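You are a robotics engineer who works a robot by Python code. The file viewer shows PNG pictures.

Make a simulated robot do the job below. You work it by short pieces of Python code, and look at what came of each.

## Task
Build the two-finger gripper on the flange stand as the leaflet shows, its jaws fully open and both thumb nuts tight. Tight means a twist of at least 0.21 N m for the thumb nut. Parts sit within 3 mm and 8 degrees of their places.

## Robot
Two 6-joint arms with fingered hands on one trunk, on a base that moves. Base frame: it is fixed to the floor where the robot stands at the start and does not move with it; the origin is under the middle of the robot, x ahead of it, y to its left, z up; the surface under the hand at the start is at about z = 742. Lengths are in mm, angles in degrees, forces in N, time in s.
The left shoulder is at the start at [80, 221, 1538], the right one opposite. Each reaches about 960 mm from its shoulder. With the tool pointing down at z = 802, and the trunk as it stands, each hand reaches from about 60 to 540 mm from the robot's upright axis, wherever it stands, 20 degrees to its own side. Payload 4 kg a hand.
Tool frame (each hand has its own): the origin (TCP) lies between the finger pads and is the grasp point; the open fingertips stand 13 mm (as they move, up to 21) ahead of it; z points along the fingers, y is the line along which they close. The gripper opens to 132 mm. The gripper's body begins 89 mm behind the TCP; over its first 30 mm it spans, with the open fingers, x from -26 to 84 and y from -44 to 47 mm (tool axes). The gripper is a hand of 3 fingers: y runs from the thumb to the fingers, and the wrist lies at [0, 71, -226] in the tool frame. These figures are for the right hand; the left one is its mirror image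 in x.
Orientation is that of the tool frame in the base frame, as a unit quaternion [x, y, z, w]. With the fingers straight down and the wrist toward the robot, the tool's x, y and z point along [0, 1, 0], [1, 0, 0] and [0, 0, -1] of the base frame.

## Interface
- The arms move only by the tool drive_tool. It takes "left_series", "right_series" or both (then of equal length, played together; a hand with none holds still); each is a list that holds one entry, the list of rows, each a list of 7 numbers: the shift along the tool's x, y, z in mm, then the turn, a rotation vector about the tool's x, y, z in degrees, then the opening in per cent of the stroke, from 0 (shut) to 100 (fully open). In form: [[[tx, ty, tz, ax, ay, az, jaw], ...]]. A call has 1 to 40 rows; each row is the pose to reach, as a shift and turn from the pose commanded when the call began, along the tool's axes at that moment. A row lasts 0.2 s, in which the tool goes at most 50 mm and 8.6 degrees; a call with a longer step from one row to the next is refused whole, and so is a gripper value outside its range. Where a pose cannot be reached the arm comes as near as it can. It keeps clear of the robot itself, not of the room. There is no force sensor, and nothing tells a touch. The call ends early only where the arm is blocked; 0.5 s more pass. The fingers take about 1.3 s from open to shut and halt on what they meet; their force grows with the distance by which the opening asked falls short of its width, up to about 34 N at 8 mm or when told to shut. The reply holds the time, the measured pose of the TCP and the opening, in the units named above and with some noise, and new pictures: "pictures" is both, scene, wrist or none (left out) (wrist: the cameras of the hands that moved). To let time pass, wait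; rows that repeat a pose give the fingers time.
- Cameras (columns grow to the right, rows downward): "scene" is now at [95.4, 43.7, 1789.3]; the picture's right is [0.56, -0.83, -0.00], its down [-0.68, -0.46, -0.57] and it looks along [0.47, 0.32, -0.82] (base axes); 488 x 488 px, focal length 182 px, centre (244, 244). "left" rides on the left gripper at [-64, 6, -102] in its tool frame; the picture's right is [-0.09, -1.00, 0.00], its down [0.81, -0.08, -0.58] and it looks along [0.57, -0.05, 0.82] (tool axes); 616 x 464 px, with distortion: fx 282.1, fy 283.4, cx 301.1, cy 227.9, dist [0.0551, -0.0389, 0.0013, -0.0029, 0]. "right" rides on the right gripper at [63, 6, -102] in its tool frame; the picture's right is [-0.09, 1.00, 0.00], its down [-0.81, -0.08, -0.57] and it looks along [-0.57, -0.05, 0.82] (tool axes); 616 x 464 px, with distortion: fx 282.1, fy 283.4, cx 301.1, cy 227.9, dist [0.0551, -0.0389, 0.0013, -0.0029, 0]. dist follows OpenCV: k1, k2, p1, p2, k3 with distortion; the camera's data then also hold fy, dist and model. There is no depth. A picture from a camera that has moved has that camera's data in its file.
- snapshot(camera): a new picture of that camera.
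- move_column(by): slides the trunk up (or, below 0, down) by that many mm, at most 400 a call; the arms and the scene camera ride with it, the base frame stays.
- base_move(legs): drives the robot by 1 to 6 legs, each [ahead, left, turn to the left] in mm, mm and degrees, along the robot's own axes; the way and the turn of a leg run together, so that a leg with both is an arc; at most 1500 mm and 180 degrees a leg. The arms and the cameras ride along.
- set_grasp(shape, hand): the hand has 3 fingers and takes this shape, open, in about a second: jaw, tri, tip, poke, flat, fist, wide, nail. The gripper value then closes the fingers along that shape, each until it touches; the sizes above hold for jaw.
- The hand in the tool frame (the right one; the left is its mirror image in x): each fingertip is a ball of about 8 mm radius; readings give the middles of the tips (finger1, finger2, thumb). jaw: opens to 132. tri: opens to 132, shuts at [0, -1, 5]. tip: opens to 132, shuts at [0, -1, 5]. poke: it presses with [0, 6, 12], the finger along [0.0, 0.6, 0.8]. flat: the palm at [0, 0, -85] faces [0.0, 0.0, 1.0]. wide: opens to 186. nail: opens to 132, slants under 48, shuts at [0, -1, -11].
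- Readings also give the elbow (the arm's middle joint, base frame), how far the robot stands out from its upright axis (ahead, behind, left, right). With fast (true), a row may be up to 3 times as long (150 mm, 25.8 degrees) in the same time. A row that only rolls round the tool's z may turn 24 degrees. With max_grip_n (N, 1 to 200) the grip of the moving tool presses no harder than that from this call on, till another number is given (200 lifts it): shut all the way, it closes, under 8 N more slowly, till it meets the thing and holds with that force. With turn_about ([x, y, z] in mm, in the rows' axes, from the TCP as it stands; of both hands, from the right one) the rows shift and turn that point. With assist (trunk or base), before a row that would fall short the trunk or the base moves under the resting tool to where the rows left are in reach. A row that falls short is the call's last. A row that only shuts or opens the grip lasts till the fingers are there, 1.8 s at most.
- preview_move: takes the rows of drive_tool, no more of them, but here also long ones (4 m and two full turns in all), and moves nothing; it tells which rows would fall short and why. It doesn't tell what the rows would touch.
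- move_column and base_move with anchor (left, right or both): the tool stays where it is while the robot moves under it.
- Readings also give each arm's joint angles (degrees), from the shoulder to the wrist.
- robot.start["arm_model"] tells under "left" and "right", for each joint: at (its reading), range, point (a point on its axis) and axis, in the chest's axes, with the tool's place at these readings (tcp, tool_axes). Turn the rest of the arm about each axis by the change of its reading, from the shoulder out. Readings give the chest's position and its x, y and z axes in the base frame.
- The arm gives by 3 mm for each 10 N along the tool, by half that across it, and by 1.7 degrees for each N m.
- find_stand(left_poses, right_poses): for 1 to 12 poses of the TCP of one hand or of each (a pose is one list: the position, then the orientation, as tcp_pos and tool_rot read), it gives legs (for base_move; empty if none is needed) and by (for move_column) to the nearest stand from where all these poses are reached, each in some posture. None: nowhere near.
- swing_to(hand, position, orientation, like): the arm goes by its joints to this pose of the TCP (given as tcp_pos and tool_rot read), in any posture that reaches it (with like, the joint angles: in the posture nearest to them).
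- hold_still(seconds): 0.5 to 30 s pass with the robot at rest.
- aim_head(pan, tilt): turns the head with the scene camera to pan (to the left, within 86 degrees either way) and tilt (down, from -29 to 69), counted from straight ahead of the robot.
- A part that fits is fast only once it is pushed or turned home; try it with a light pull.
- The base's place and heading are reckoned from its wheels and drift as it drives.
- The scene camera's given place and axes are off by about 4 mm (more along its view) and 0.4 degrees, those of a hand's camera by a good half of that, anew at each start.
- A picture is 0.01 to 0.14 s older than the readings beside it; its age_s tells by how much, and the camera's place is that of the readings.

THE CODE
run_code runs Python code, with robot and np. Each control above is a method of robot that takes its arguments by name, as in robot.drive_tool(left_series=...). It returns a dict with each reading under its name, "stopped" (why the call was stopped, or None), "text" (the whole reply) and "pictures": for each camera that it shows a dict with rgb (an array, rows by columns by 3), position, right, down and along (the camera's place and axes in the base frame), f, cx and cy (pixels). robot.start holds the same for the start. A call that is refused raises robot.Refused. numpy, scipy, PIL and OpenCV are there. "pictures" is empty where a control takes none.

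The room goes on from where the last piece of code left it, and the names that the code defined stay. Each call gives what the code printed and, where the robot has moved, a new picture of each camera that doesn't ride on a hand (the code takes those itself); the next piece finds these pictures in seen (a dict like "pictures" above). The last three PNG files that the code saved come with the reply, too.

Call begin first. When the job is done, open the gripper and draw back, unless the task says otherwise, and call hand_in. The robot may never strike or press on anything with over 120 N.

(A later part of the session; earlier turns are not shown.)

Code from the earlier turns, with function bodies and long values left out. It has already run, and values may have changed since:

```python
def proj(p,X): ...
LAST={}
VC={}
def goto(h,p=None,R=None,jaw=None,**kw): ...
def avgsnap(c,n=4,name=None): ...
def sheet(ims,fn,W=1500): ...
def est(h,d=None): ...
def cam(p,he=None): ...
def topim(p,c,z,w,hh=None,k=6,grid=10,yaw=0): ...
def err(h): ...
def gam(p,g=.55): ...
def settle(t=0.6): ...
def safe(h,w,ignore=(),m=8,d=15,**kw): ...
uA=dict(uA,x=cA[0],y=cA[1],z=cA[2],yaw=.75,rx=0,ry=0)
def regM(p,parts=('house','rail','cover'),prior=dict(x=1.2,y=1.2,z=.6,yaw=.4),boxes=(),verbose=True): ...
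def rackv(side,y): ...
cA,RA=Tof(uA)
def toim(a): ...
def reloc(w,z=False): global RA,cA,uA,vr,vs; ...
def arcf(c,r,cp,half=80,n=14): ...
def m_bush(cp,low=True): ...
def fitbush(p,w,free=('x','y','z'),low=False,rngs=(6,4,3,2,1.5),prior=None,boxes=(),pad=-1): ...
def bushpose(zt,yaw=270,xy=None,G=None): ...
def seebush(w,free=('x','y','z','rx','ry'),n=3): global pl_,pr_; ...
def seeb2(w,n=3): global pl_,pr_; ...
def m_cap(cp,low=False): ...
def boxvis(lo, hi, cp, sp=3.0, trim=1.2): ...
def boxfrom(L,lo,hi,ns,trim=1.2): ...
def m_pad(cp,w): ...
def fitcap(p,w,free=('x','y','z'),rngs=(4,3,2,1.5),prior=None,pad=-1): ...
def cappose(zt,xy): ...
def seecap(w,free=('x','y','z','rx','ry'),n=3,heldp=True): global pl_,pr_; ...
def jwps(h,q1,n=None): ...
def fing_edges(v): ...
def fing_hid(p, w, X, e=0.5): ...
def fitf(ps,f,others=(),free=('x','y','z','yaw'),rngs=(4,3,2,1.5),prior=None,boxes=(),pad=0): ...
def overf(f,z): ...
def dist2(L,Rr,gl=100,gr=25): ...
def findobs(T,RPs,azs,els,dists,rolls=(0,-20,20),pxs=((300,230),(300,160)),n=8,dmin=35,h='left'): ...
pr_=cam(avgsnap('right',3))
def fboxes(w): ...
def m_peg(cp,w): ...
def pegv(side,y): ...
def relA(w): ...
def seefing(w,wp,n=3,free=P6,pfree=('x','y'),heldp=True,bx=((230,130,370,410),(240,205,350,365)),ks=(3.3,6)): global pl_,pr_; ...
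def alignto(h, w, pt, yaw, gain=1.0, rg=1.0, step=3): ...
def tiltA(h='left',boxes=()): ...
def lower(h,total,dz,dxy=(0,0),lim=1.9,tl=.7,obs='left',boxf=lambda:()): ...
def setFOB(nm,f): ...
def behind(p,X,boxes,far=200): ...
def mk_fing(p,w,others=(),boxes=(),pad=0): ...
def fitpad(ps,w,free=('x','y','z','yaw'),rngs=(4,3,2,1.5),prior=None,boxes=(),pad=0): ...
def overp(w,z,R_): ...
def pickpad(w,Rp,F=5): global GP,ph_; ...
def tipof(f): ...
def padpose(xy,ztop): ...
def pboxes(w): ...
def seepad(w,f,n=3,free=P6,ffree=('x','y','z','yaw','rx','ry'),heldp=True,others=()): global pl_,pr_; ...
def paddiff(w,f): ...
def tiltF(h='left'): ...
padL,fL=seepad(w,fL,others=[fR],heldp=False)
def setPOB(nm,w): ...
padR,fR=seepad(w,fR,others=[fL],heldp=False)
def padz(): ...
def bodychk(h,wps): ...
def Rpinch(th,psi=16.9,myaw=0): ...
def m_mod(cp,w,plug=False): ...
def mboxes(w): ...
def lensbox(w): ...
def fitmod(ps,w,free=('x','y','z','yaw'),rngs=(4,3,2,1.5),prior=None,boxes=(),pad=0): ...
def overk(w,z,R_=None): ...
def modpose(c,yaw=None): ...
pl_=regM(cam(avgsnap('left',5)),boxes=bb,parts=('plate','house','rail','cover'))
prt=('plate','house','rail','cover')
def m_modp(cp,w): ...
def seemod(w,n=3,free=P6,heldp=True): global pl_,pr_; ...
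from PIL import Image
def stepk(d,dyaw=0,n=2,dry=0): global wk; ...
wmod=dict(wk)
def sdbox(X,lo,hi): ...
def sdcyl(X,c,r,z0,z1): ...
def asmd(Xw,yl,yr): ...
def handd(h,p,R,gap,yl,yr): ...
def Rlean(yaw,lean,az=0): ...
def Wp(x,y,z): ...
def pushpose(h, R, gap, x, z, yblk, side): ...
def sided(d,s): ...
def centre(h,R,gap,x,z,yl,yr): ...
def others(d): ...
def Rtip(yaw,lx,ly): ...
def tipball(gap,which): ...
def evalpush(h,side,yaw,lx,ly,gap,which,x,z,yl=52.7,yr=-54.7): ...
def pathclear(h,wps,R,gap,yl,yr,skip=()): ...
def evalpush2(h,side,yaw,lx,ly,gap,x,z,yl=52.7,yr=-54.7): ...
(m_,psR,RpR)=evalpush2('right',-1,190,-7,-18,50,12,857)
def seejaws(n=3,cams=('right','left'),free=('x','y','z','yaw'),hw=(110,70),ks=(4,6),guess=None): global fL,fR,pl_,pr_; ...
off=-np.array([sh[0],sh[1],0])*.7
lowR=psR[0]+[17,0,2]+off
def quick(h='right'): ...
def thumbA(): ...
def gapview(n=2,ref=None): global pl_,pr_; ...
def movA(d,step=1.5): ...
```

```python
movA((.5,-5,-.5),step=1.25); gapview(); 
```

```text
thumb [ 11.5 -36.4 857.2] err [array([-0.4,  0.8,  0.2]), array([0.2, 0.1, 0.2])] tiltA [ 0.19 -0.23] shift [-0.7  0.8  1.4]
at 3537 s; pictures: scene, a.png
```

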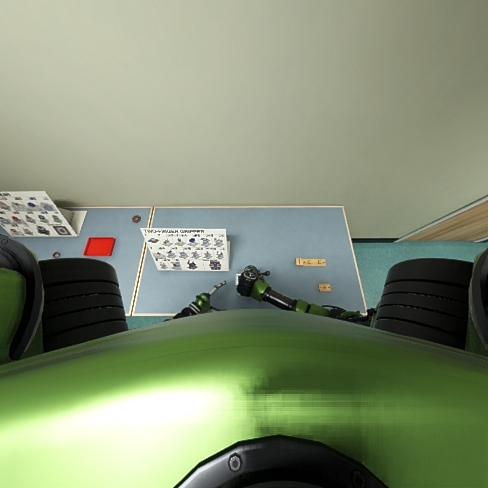

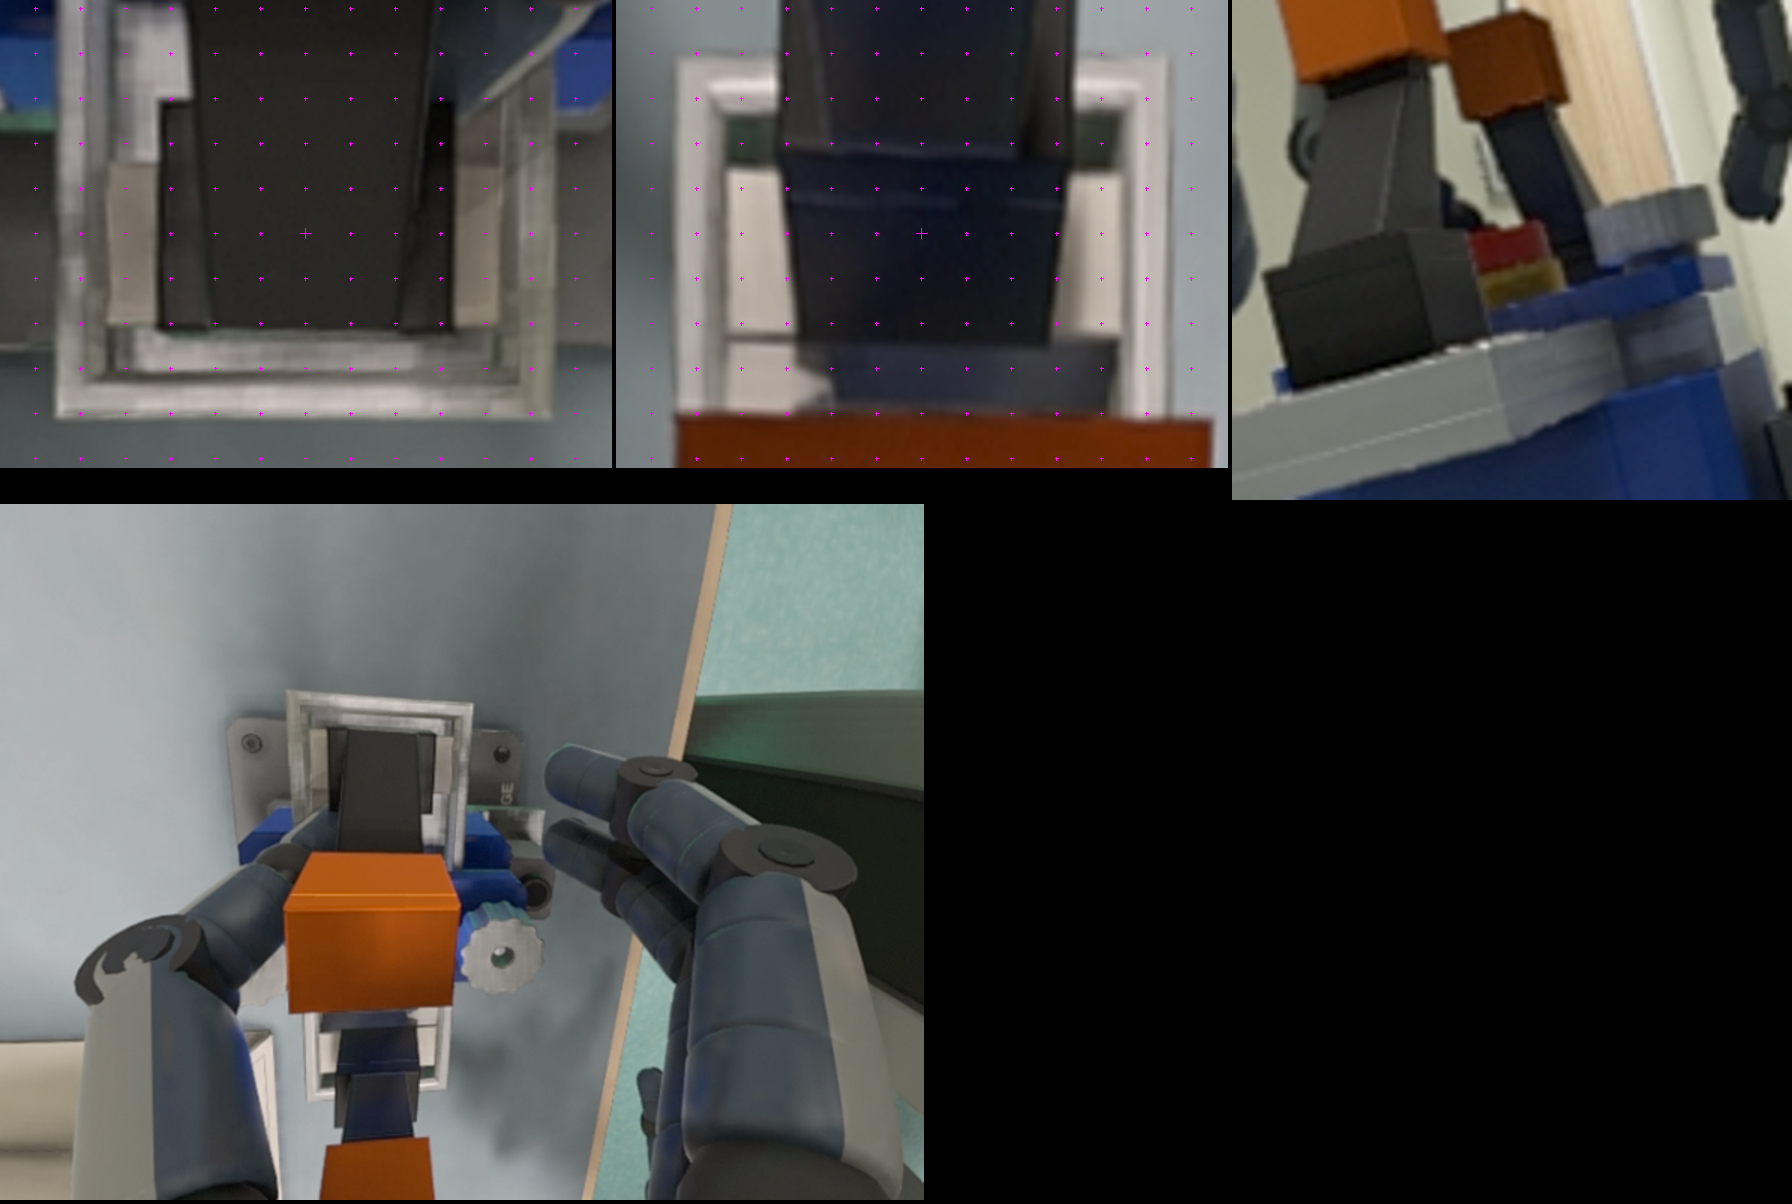

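```python
movA((0,-3,0),step=1.); gapview(); 
```

```text
thumb [ 11.2 -40.3 856.7] err [array([-0.7,  1.6,  0.7]), array([0.3, 0.1, 0.2])] tiltA [ 0.17 -0.33] shift [-0.9 -0.4  1. ]
at 3538 s; pictures: scene, a.png
```

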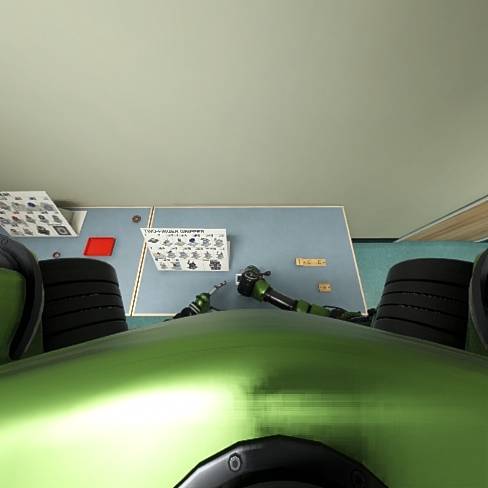

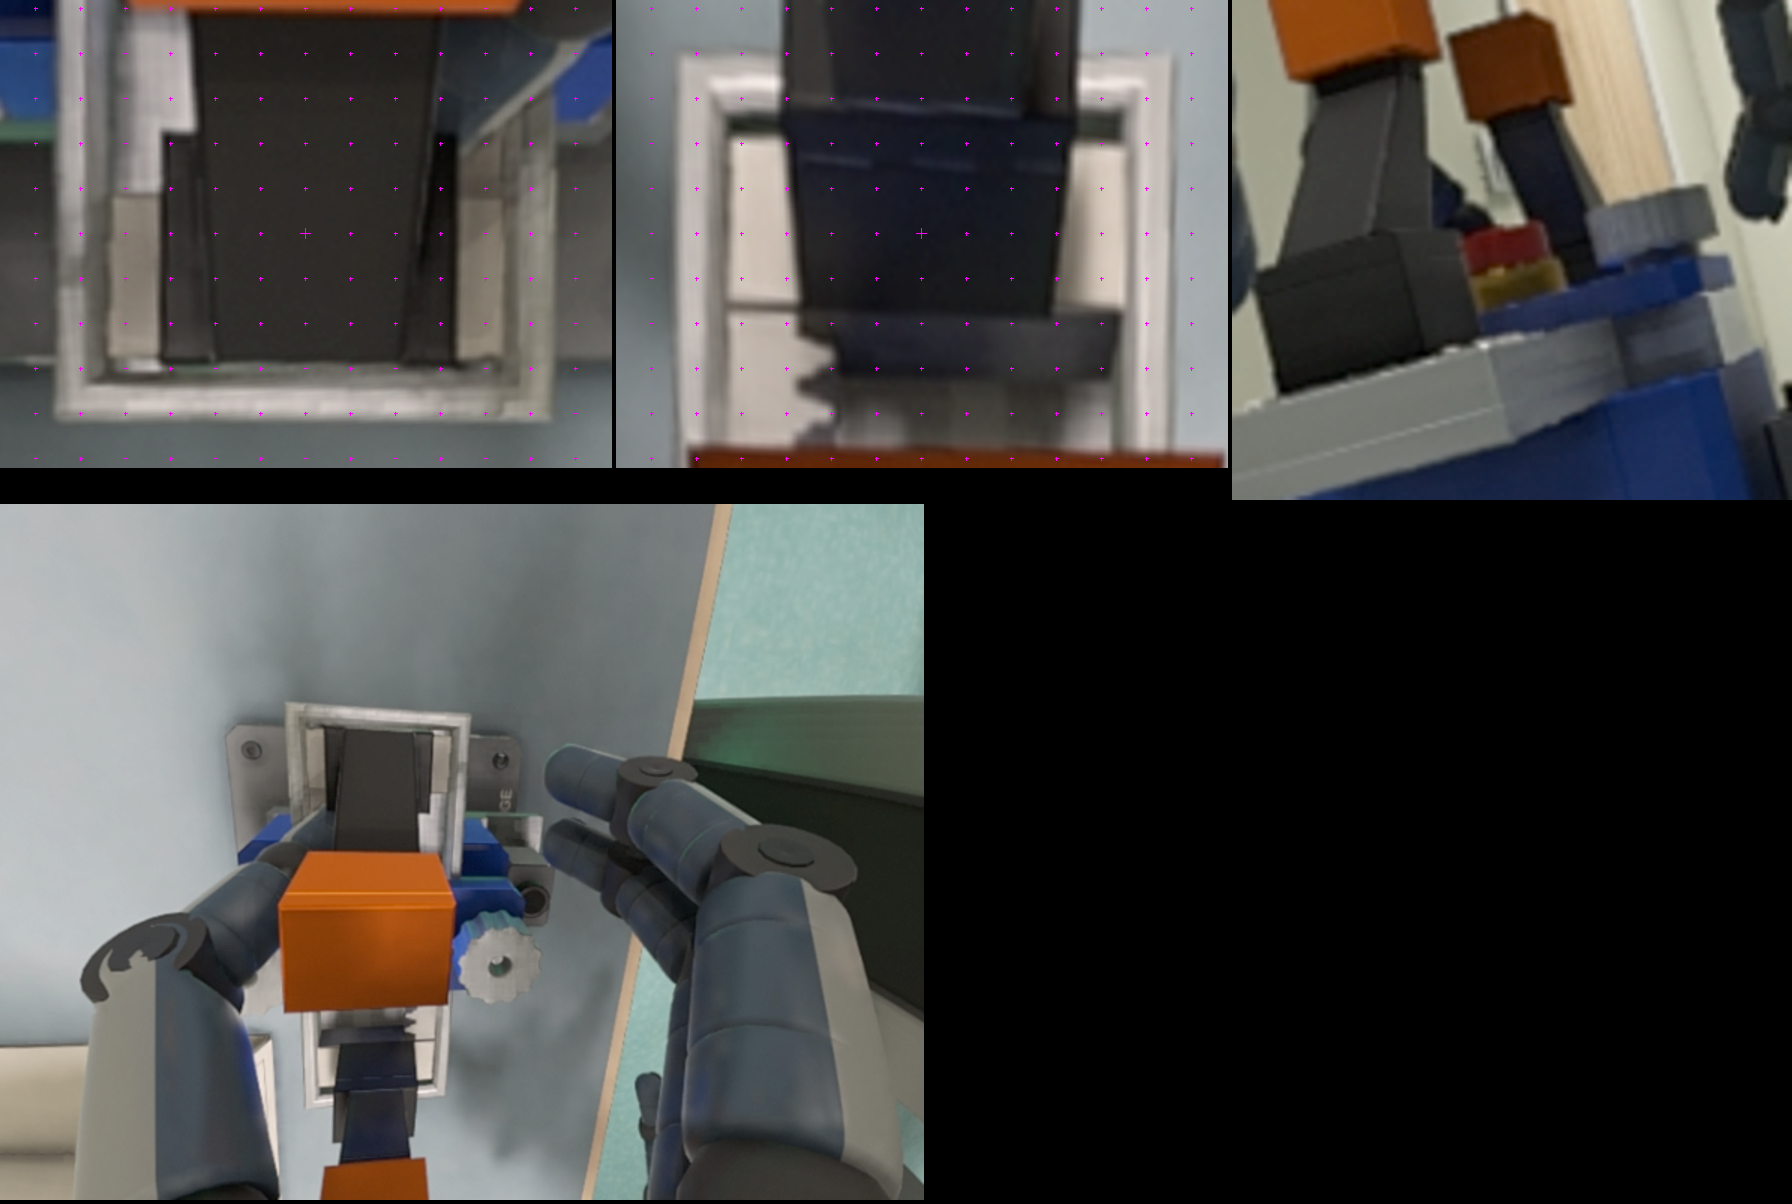

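```python
movA((0,-1.5,0),step=.75); gapview(3); 
```

```text
thumb [ 10.6 -41.4 856.3] err [array([-1.1,  1.5,  0.4]), array([0.3, 0.1, 0.1])] tiltA [ 0.13 -0.36] shift [-1.1  0.1  0.9]
at 3540 s; pictures: scene, a.png
```

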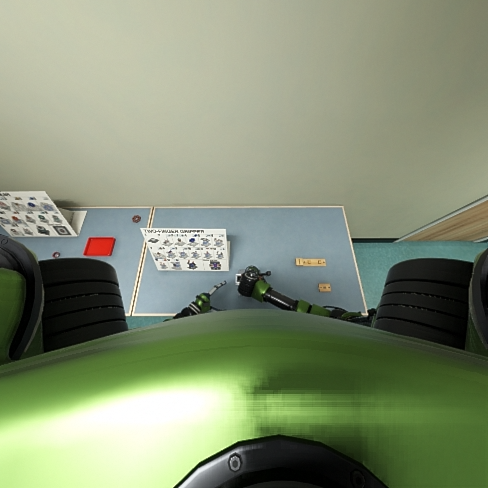

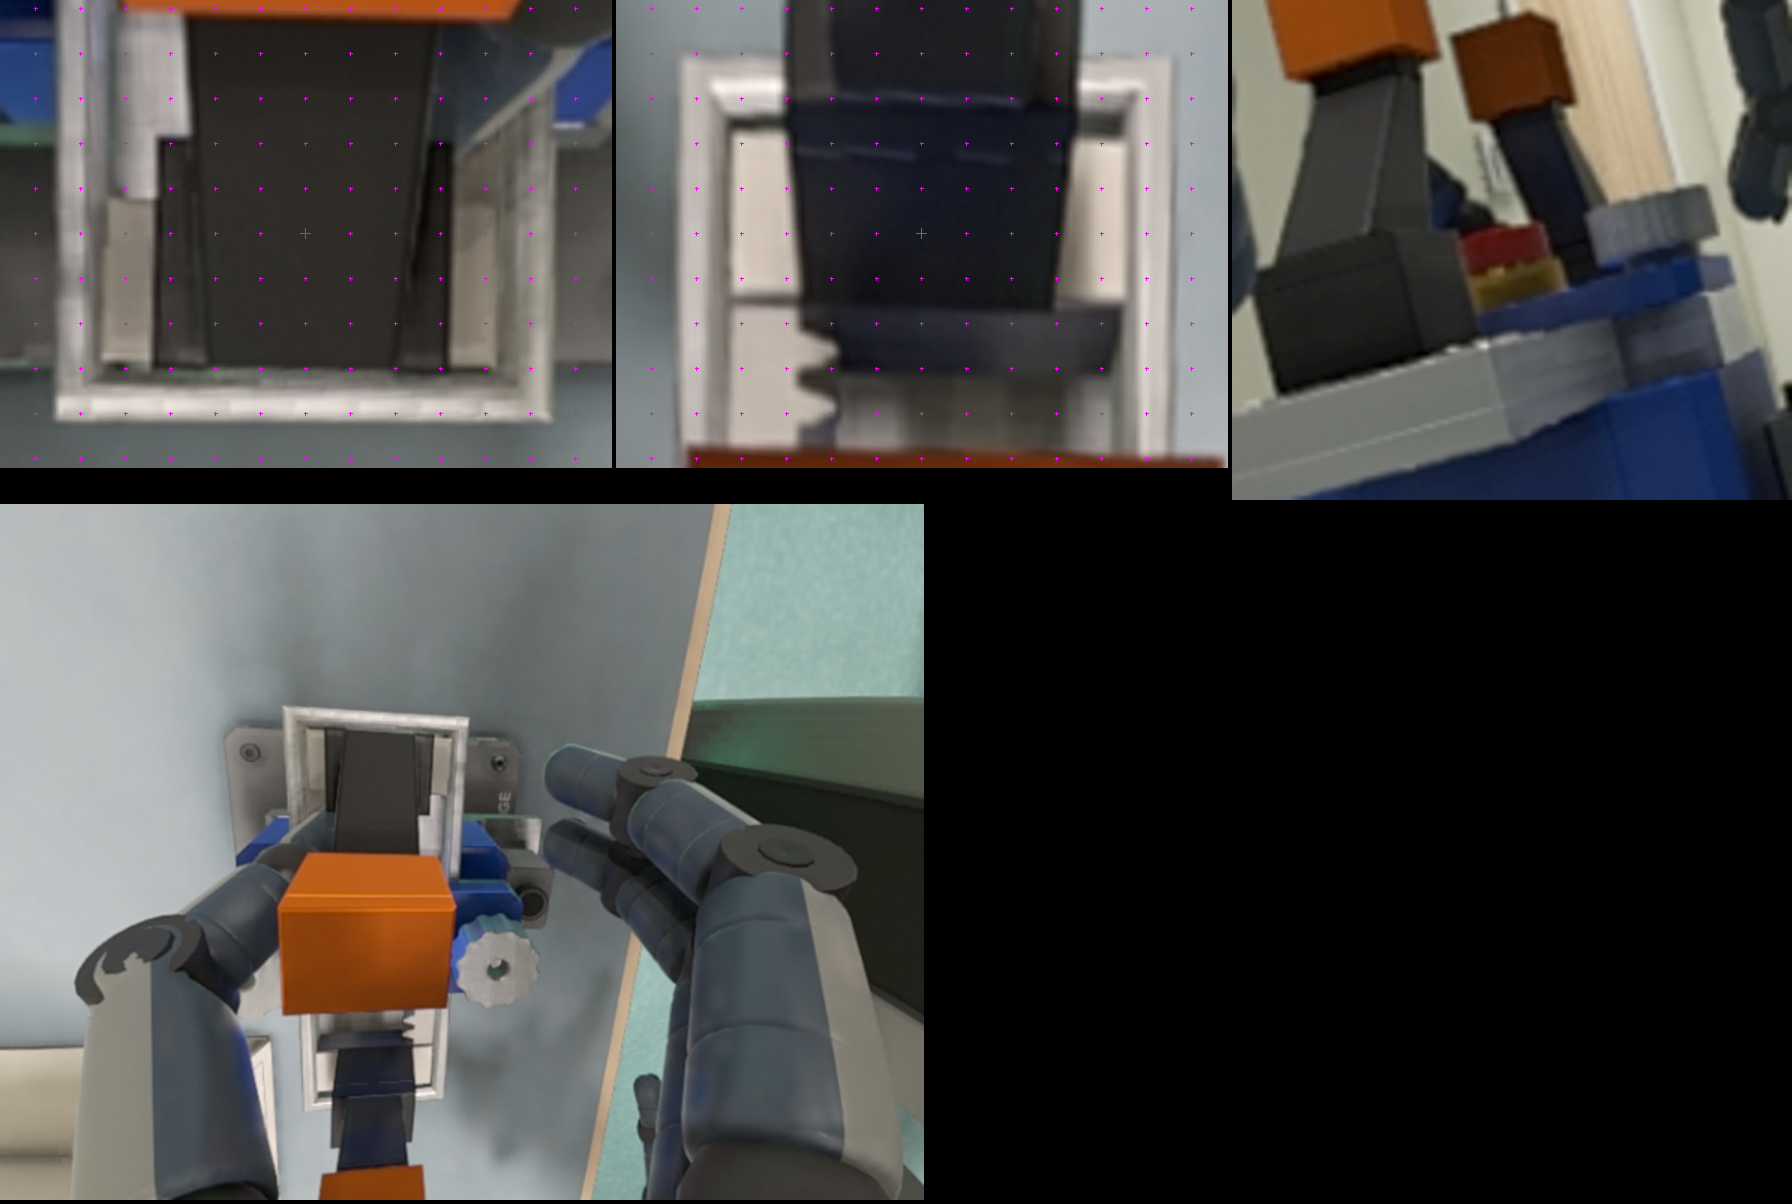

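```python
movA((.4,-1.1,0),step=.55); gapview(3); 
```

```text
thumb [ 12.  -42.9 856.2] err [array([-1. ,  0.8,  0.1]), array([0.3, 0.1, 0.2])] tiltA [ 0.16 -0.33] shift [-0.9  0.6  1.1]
at 3541 s; pictures: scene, a.png
```

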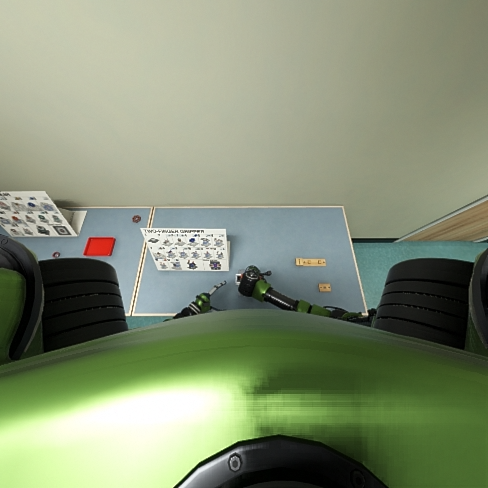

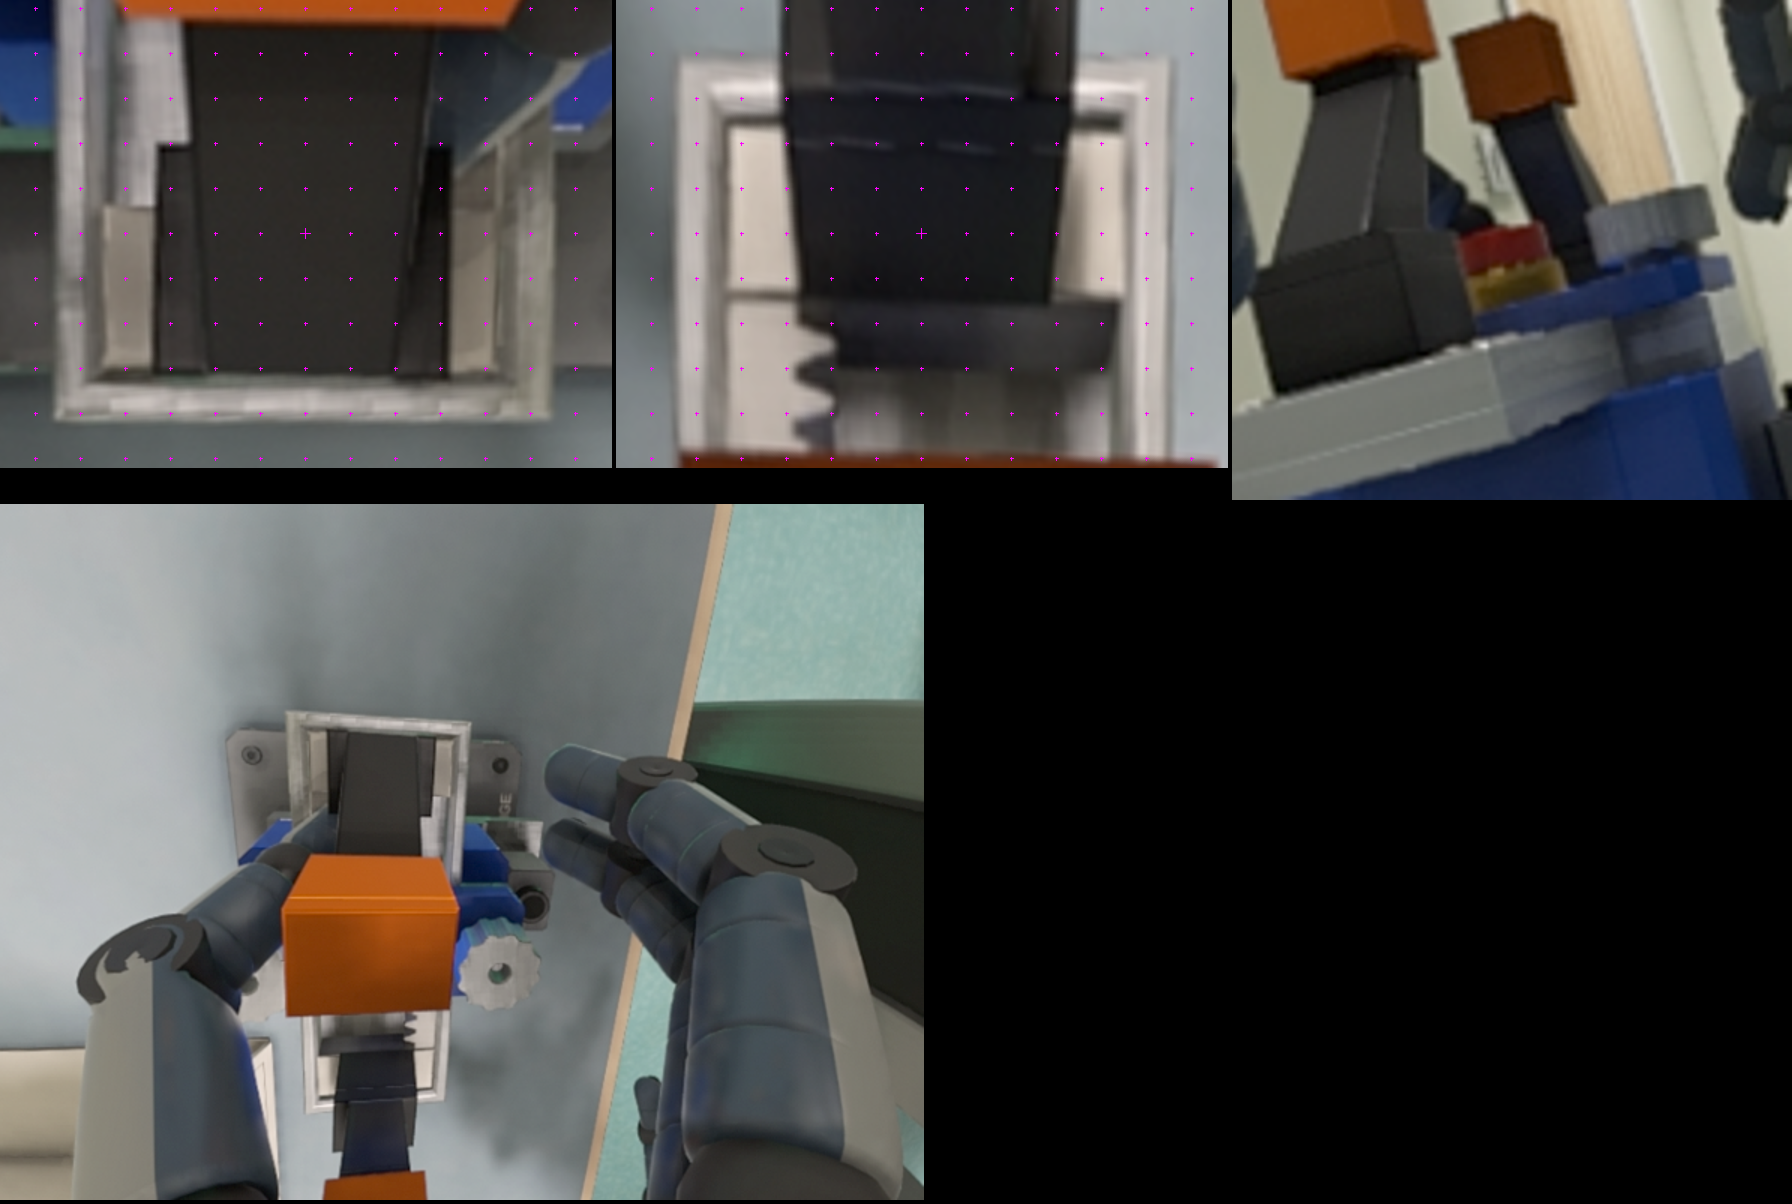

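```python
movA((0,-.8,0),step=.4); gapview(3); 
```

```text
thumb [ 11.8 -42.6 856. ] err [array([-1.1,  1.3,  0.8]), array([0.3, 0.2, 0.3])] tiltA [ 0.21 -0.22] shift [-0.7  0.8  1.4]
at 3542 s; pictures: scene, a.png
```

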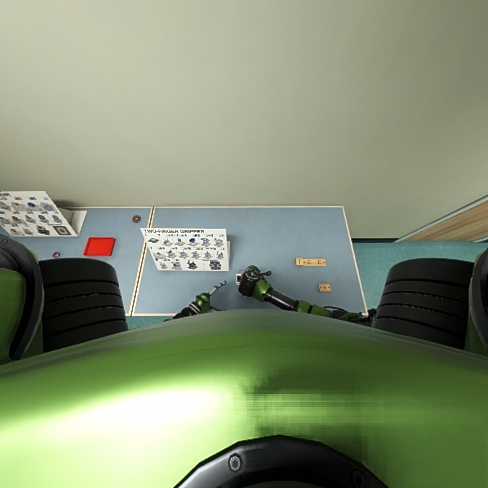

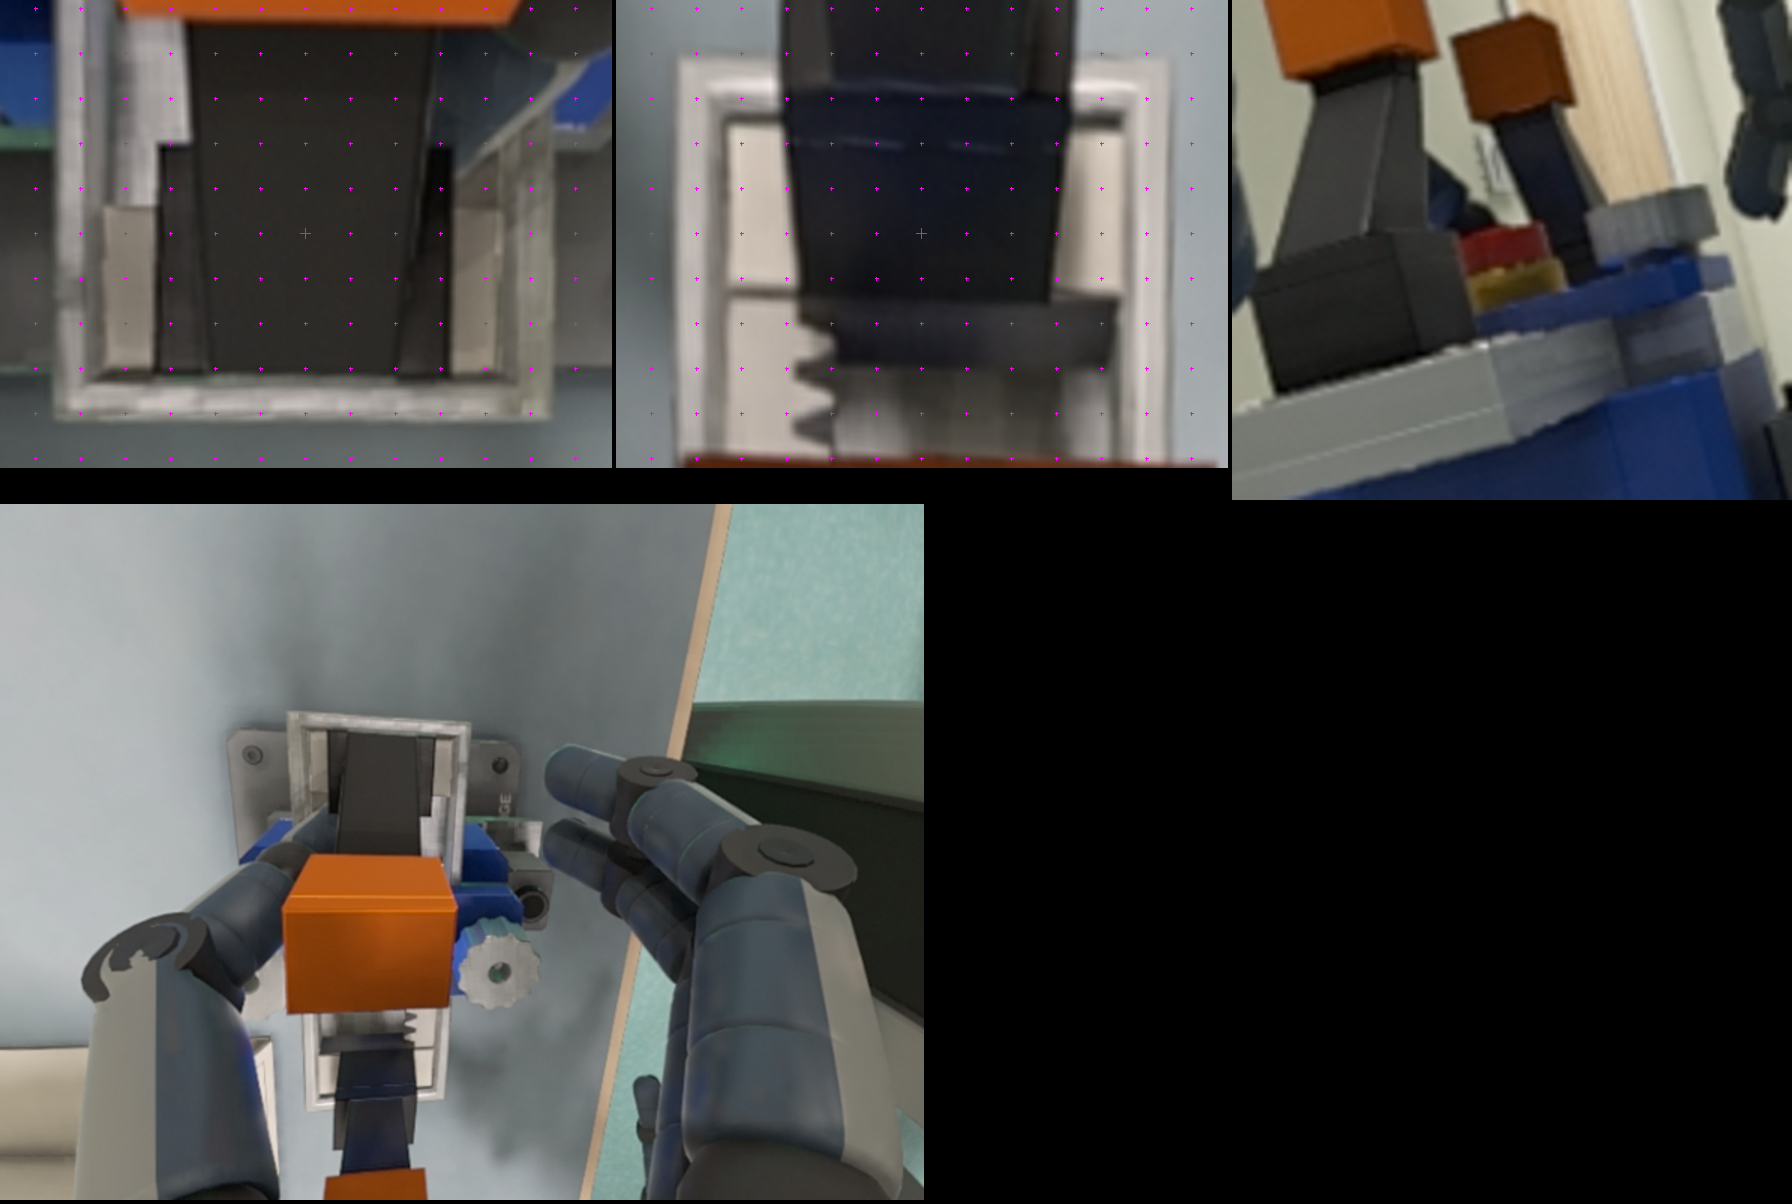

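```python
movA((0,-.8,0),step=.4); gapview(3); 
```

```text
thumb [ 12.4 -43.6 855.2] err [array([-0.5,  2.2,  0.7]), array([0.4, 0.2, 0.3])] tiltA [ 0.12 -0.29] shift [-1.3  0.1  1.1]
at 3543 s; pictures: scene, a.png
```

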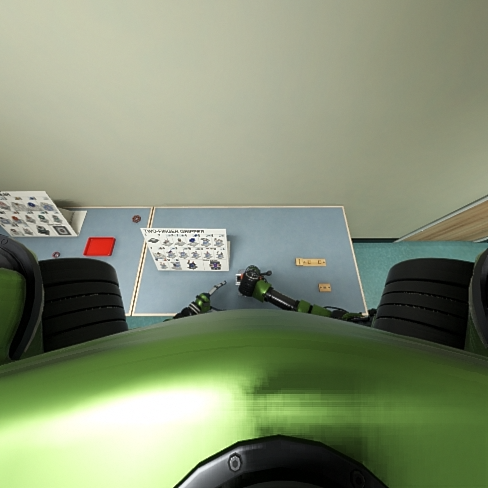

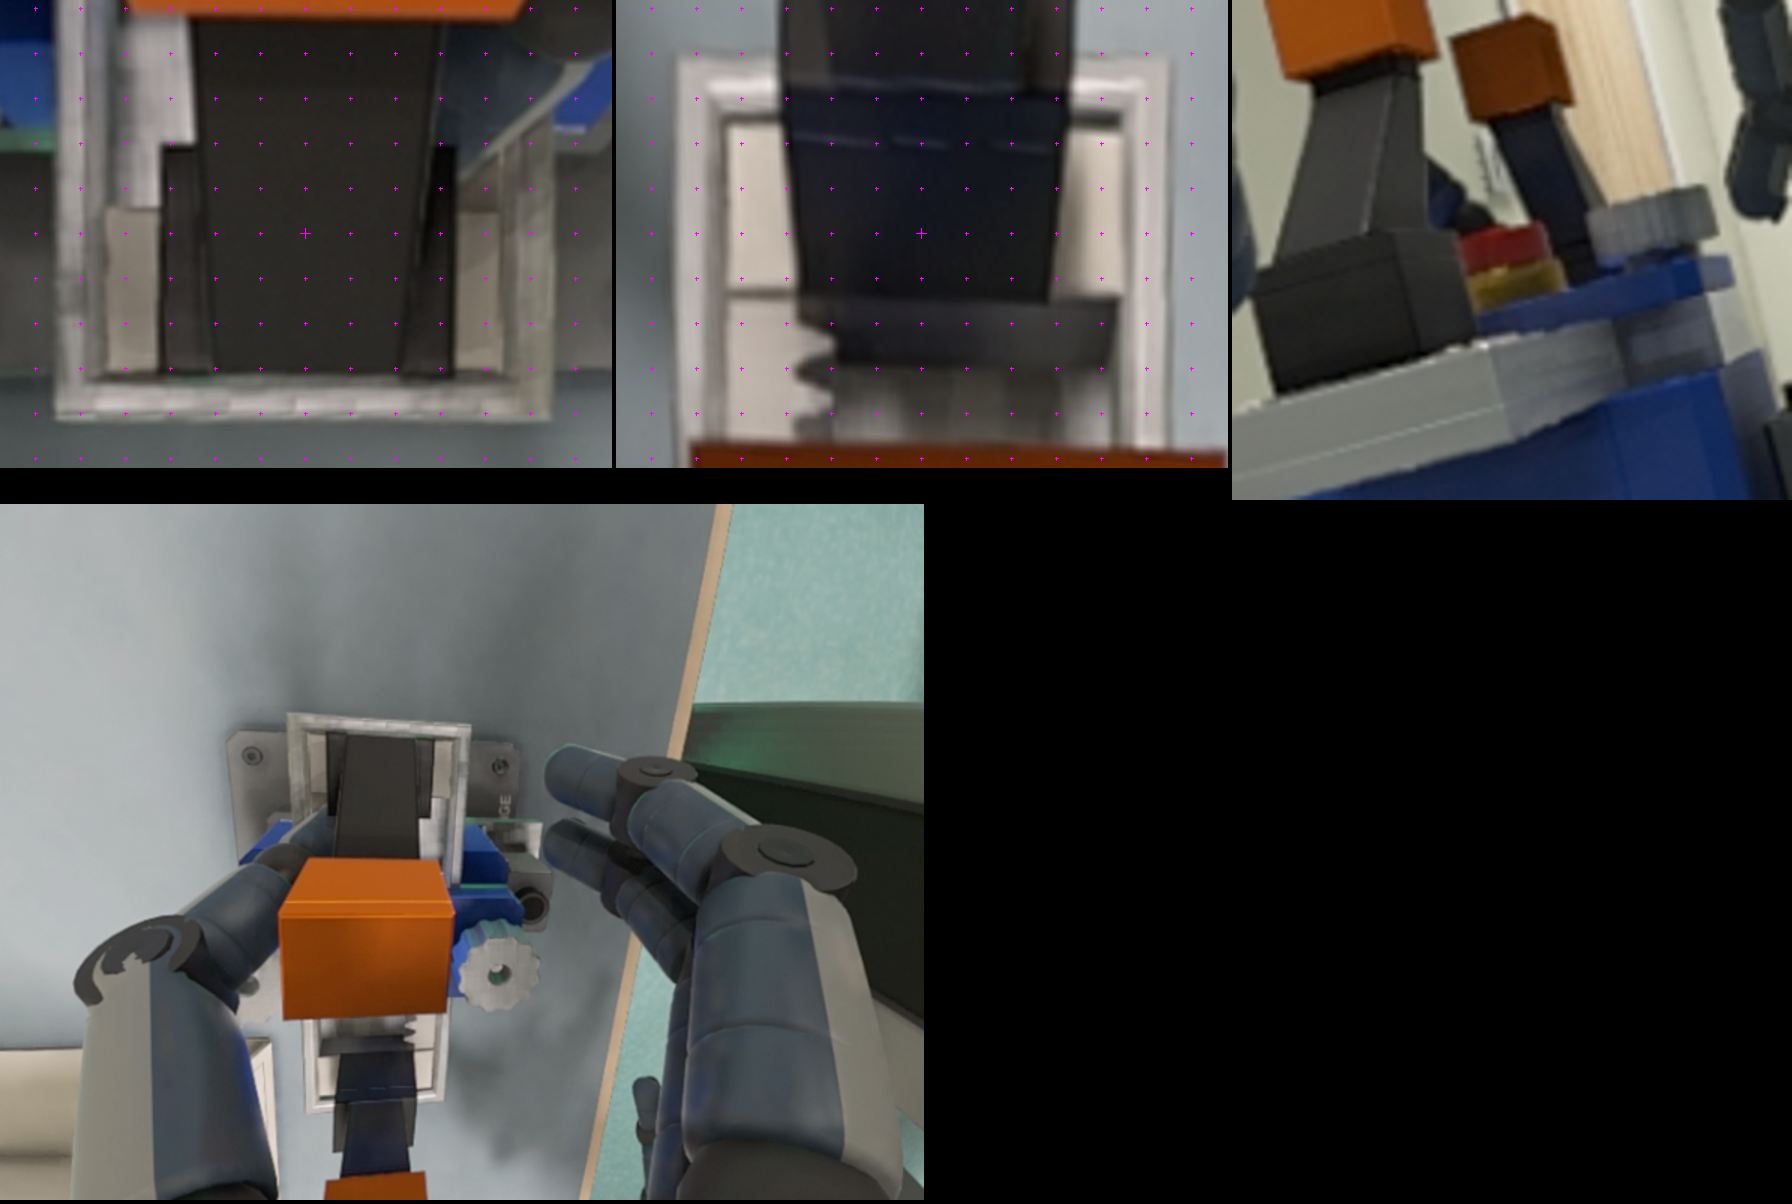

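```python
movA((0,6.5,1),step=2.2); movA((17.5,0,3),step=4); gapview(2)
fR['y']-=6.2; fL['y']+=4.9
p,R=VC['right']; print(pathclear('right',[p,p+[0,0,100]],R,50,57.3,-60.9))
```

```text
thumb [ 29.1 -38.4 859.7] err [array([-0.5,  0.7,  0.7]), array([0.3, 0.1, 0.1])] tiltA [ 0.09 -0.38] shift [-1.   0.5  1.1]
{'rail': (9.1, 18), 'padR': (10.3, 0), 'blkR': (11.3, 19), 'nutF': (12.6, 6), 'cover': (12.9, 0)}
at 3547 s; pictures: scene, a.png
```

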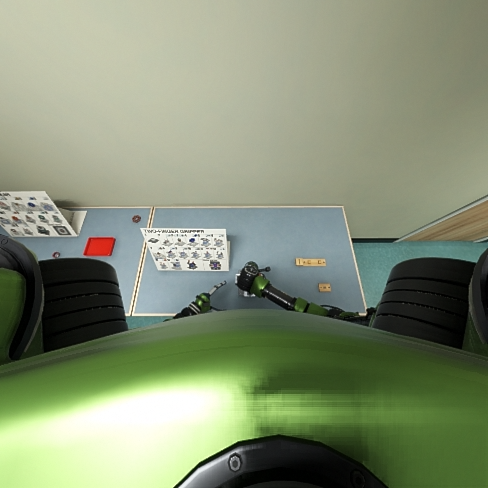

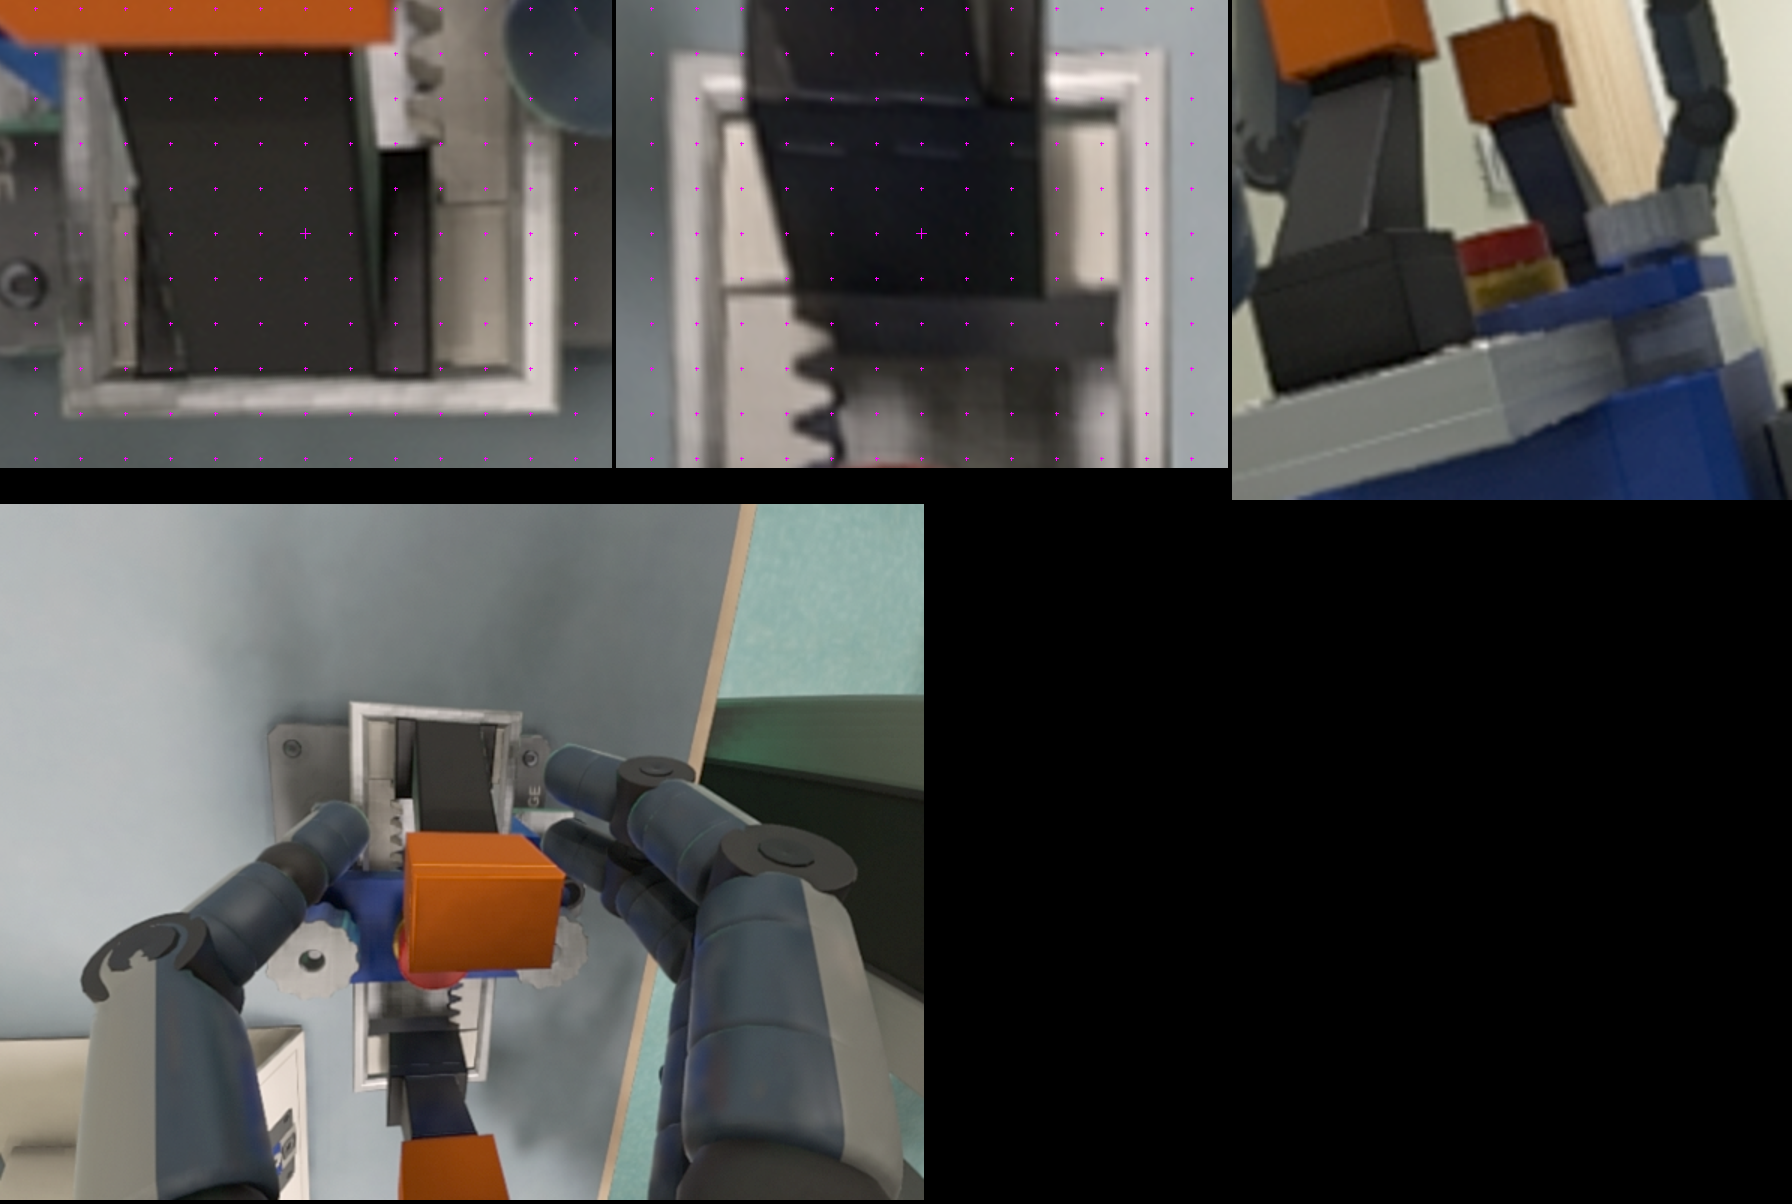

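```python
p,R=VC['right']; goto('right',p+[0,0,105],R,s=False,step=10); settle(.5)
setFOB('fL',fL); setFOB('fR',fR); padL['y']+=4.9; padR['y']-=6.2; setPOB('padL',padL); setPOB('padR',padR)
(m_,psL,RpL)=evalpush2('right',1,152,-7,16,50,12,857,yl=57.3,yr=-61); print(m_)
lowL=psL[0]+[17,0,2]+off; print(pathclear('right',[lowL+[0,0,105],lowL],RpL,50,57.3,-61))
w=[(lowL+[0,0,105],RpL,None)]
safe('right',w,step=12,astep=5); settle(.8)
gapview(3); print(pr_['position'])
```

```text
right p [718.2  -33.69 973.43] err [-0.75 -1.06 -0.07] [0.19 0.22 0.15] gap 48.9 q [ -58  -19    0  114  -32  -84 -138]
(5.1, 'rail')
{'nutF': (7.7, 6), 'rail': (8.3, 18), 'blkL': (8.4, 38), 'padL': (8.9, 0), 'cover': (9.5, 0)}
margin 30.2 leaflet 147 obst 35 j6 84 q [-55. -18.   0. 114. -25. -84. -93.]
armdist 113
right p [723.45  59.13 976.72] err [1.5  0.45 0.54] [-0.05  0.05 -0.26] gap 48.9 q [-56 -18   0 114 -25 -84 -92]
thumb [ 30.8  35.1 963.7] err [array([ 0.6, -0.2, -0. ]), array([-0.1,  0.2, -0.3])] tiltA [ 0.07 -0.35] shift [0.6 0.3 0.4]
[ 700.02  -20.4  1059.3 ]
at 3553 s; pictures: scene, a.png
```

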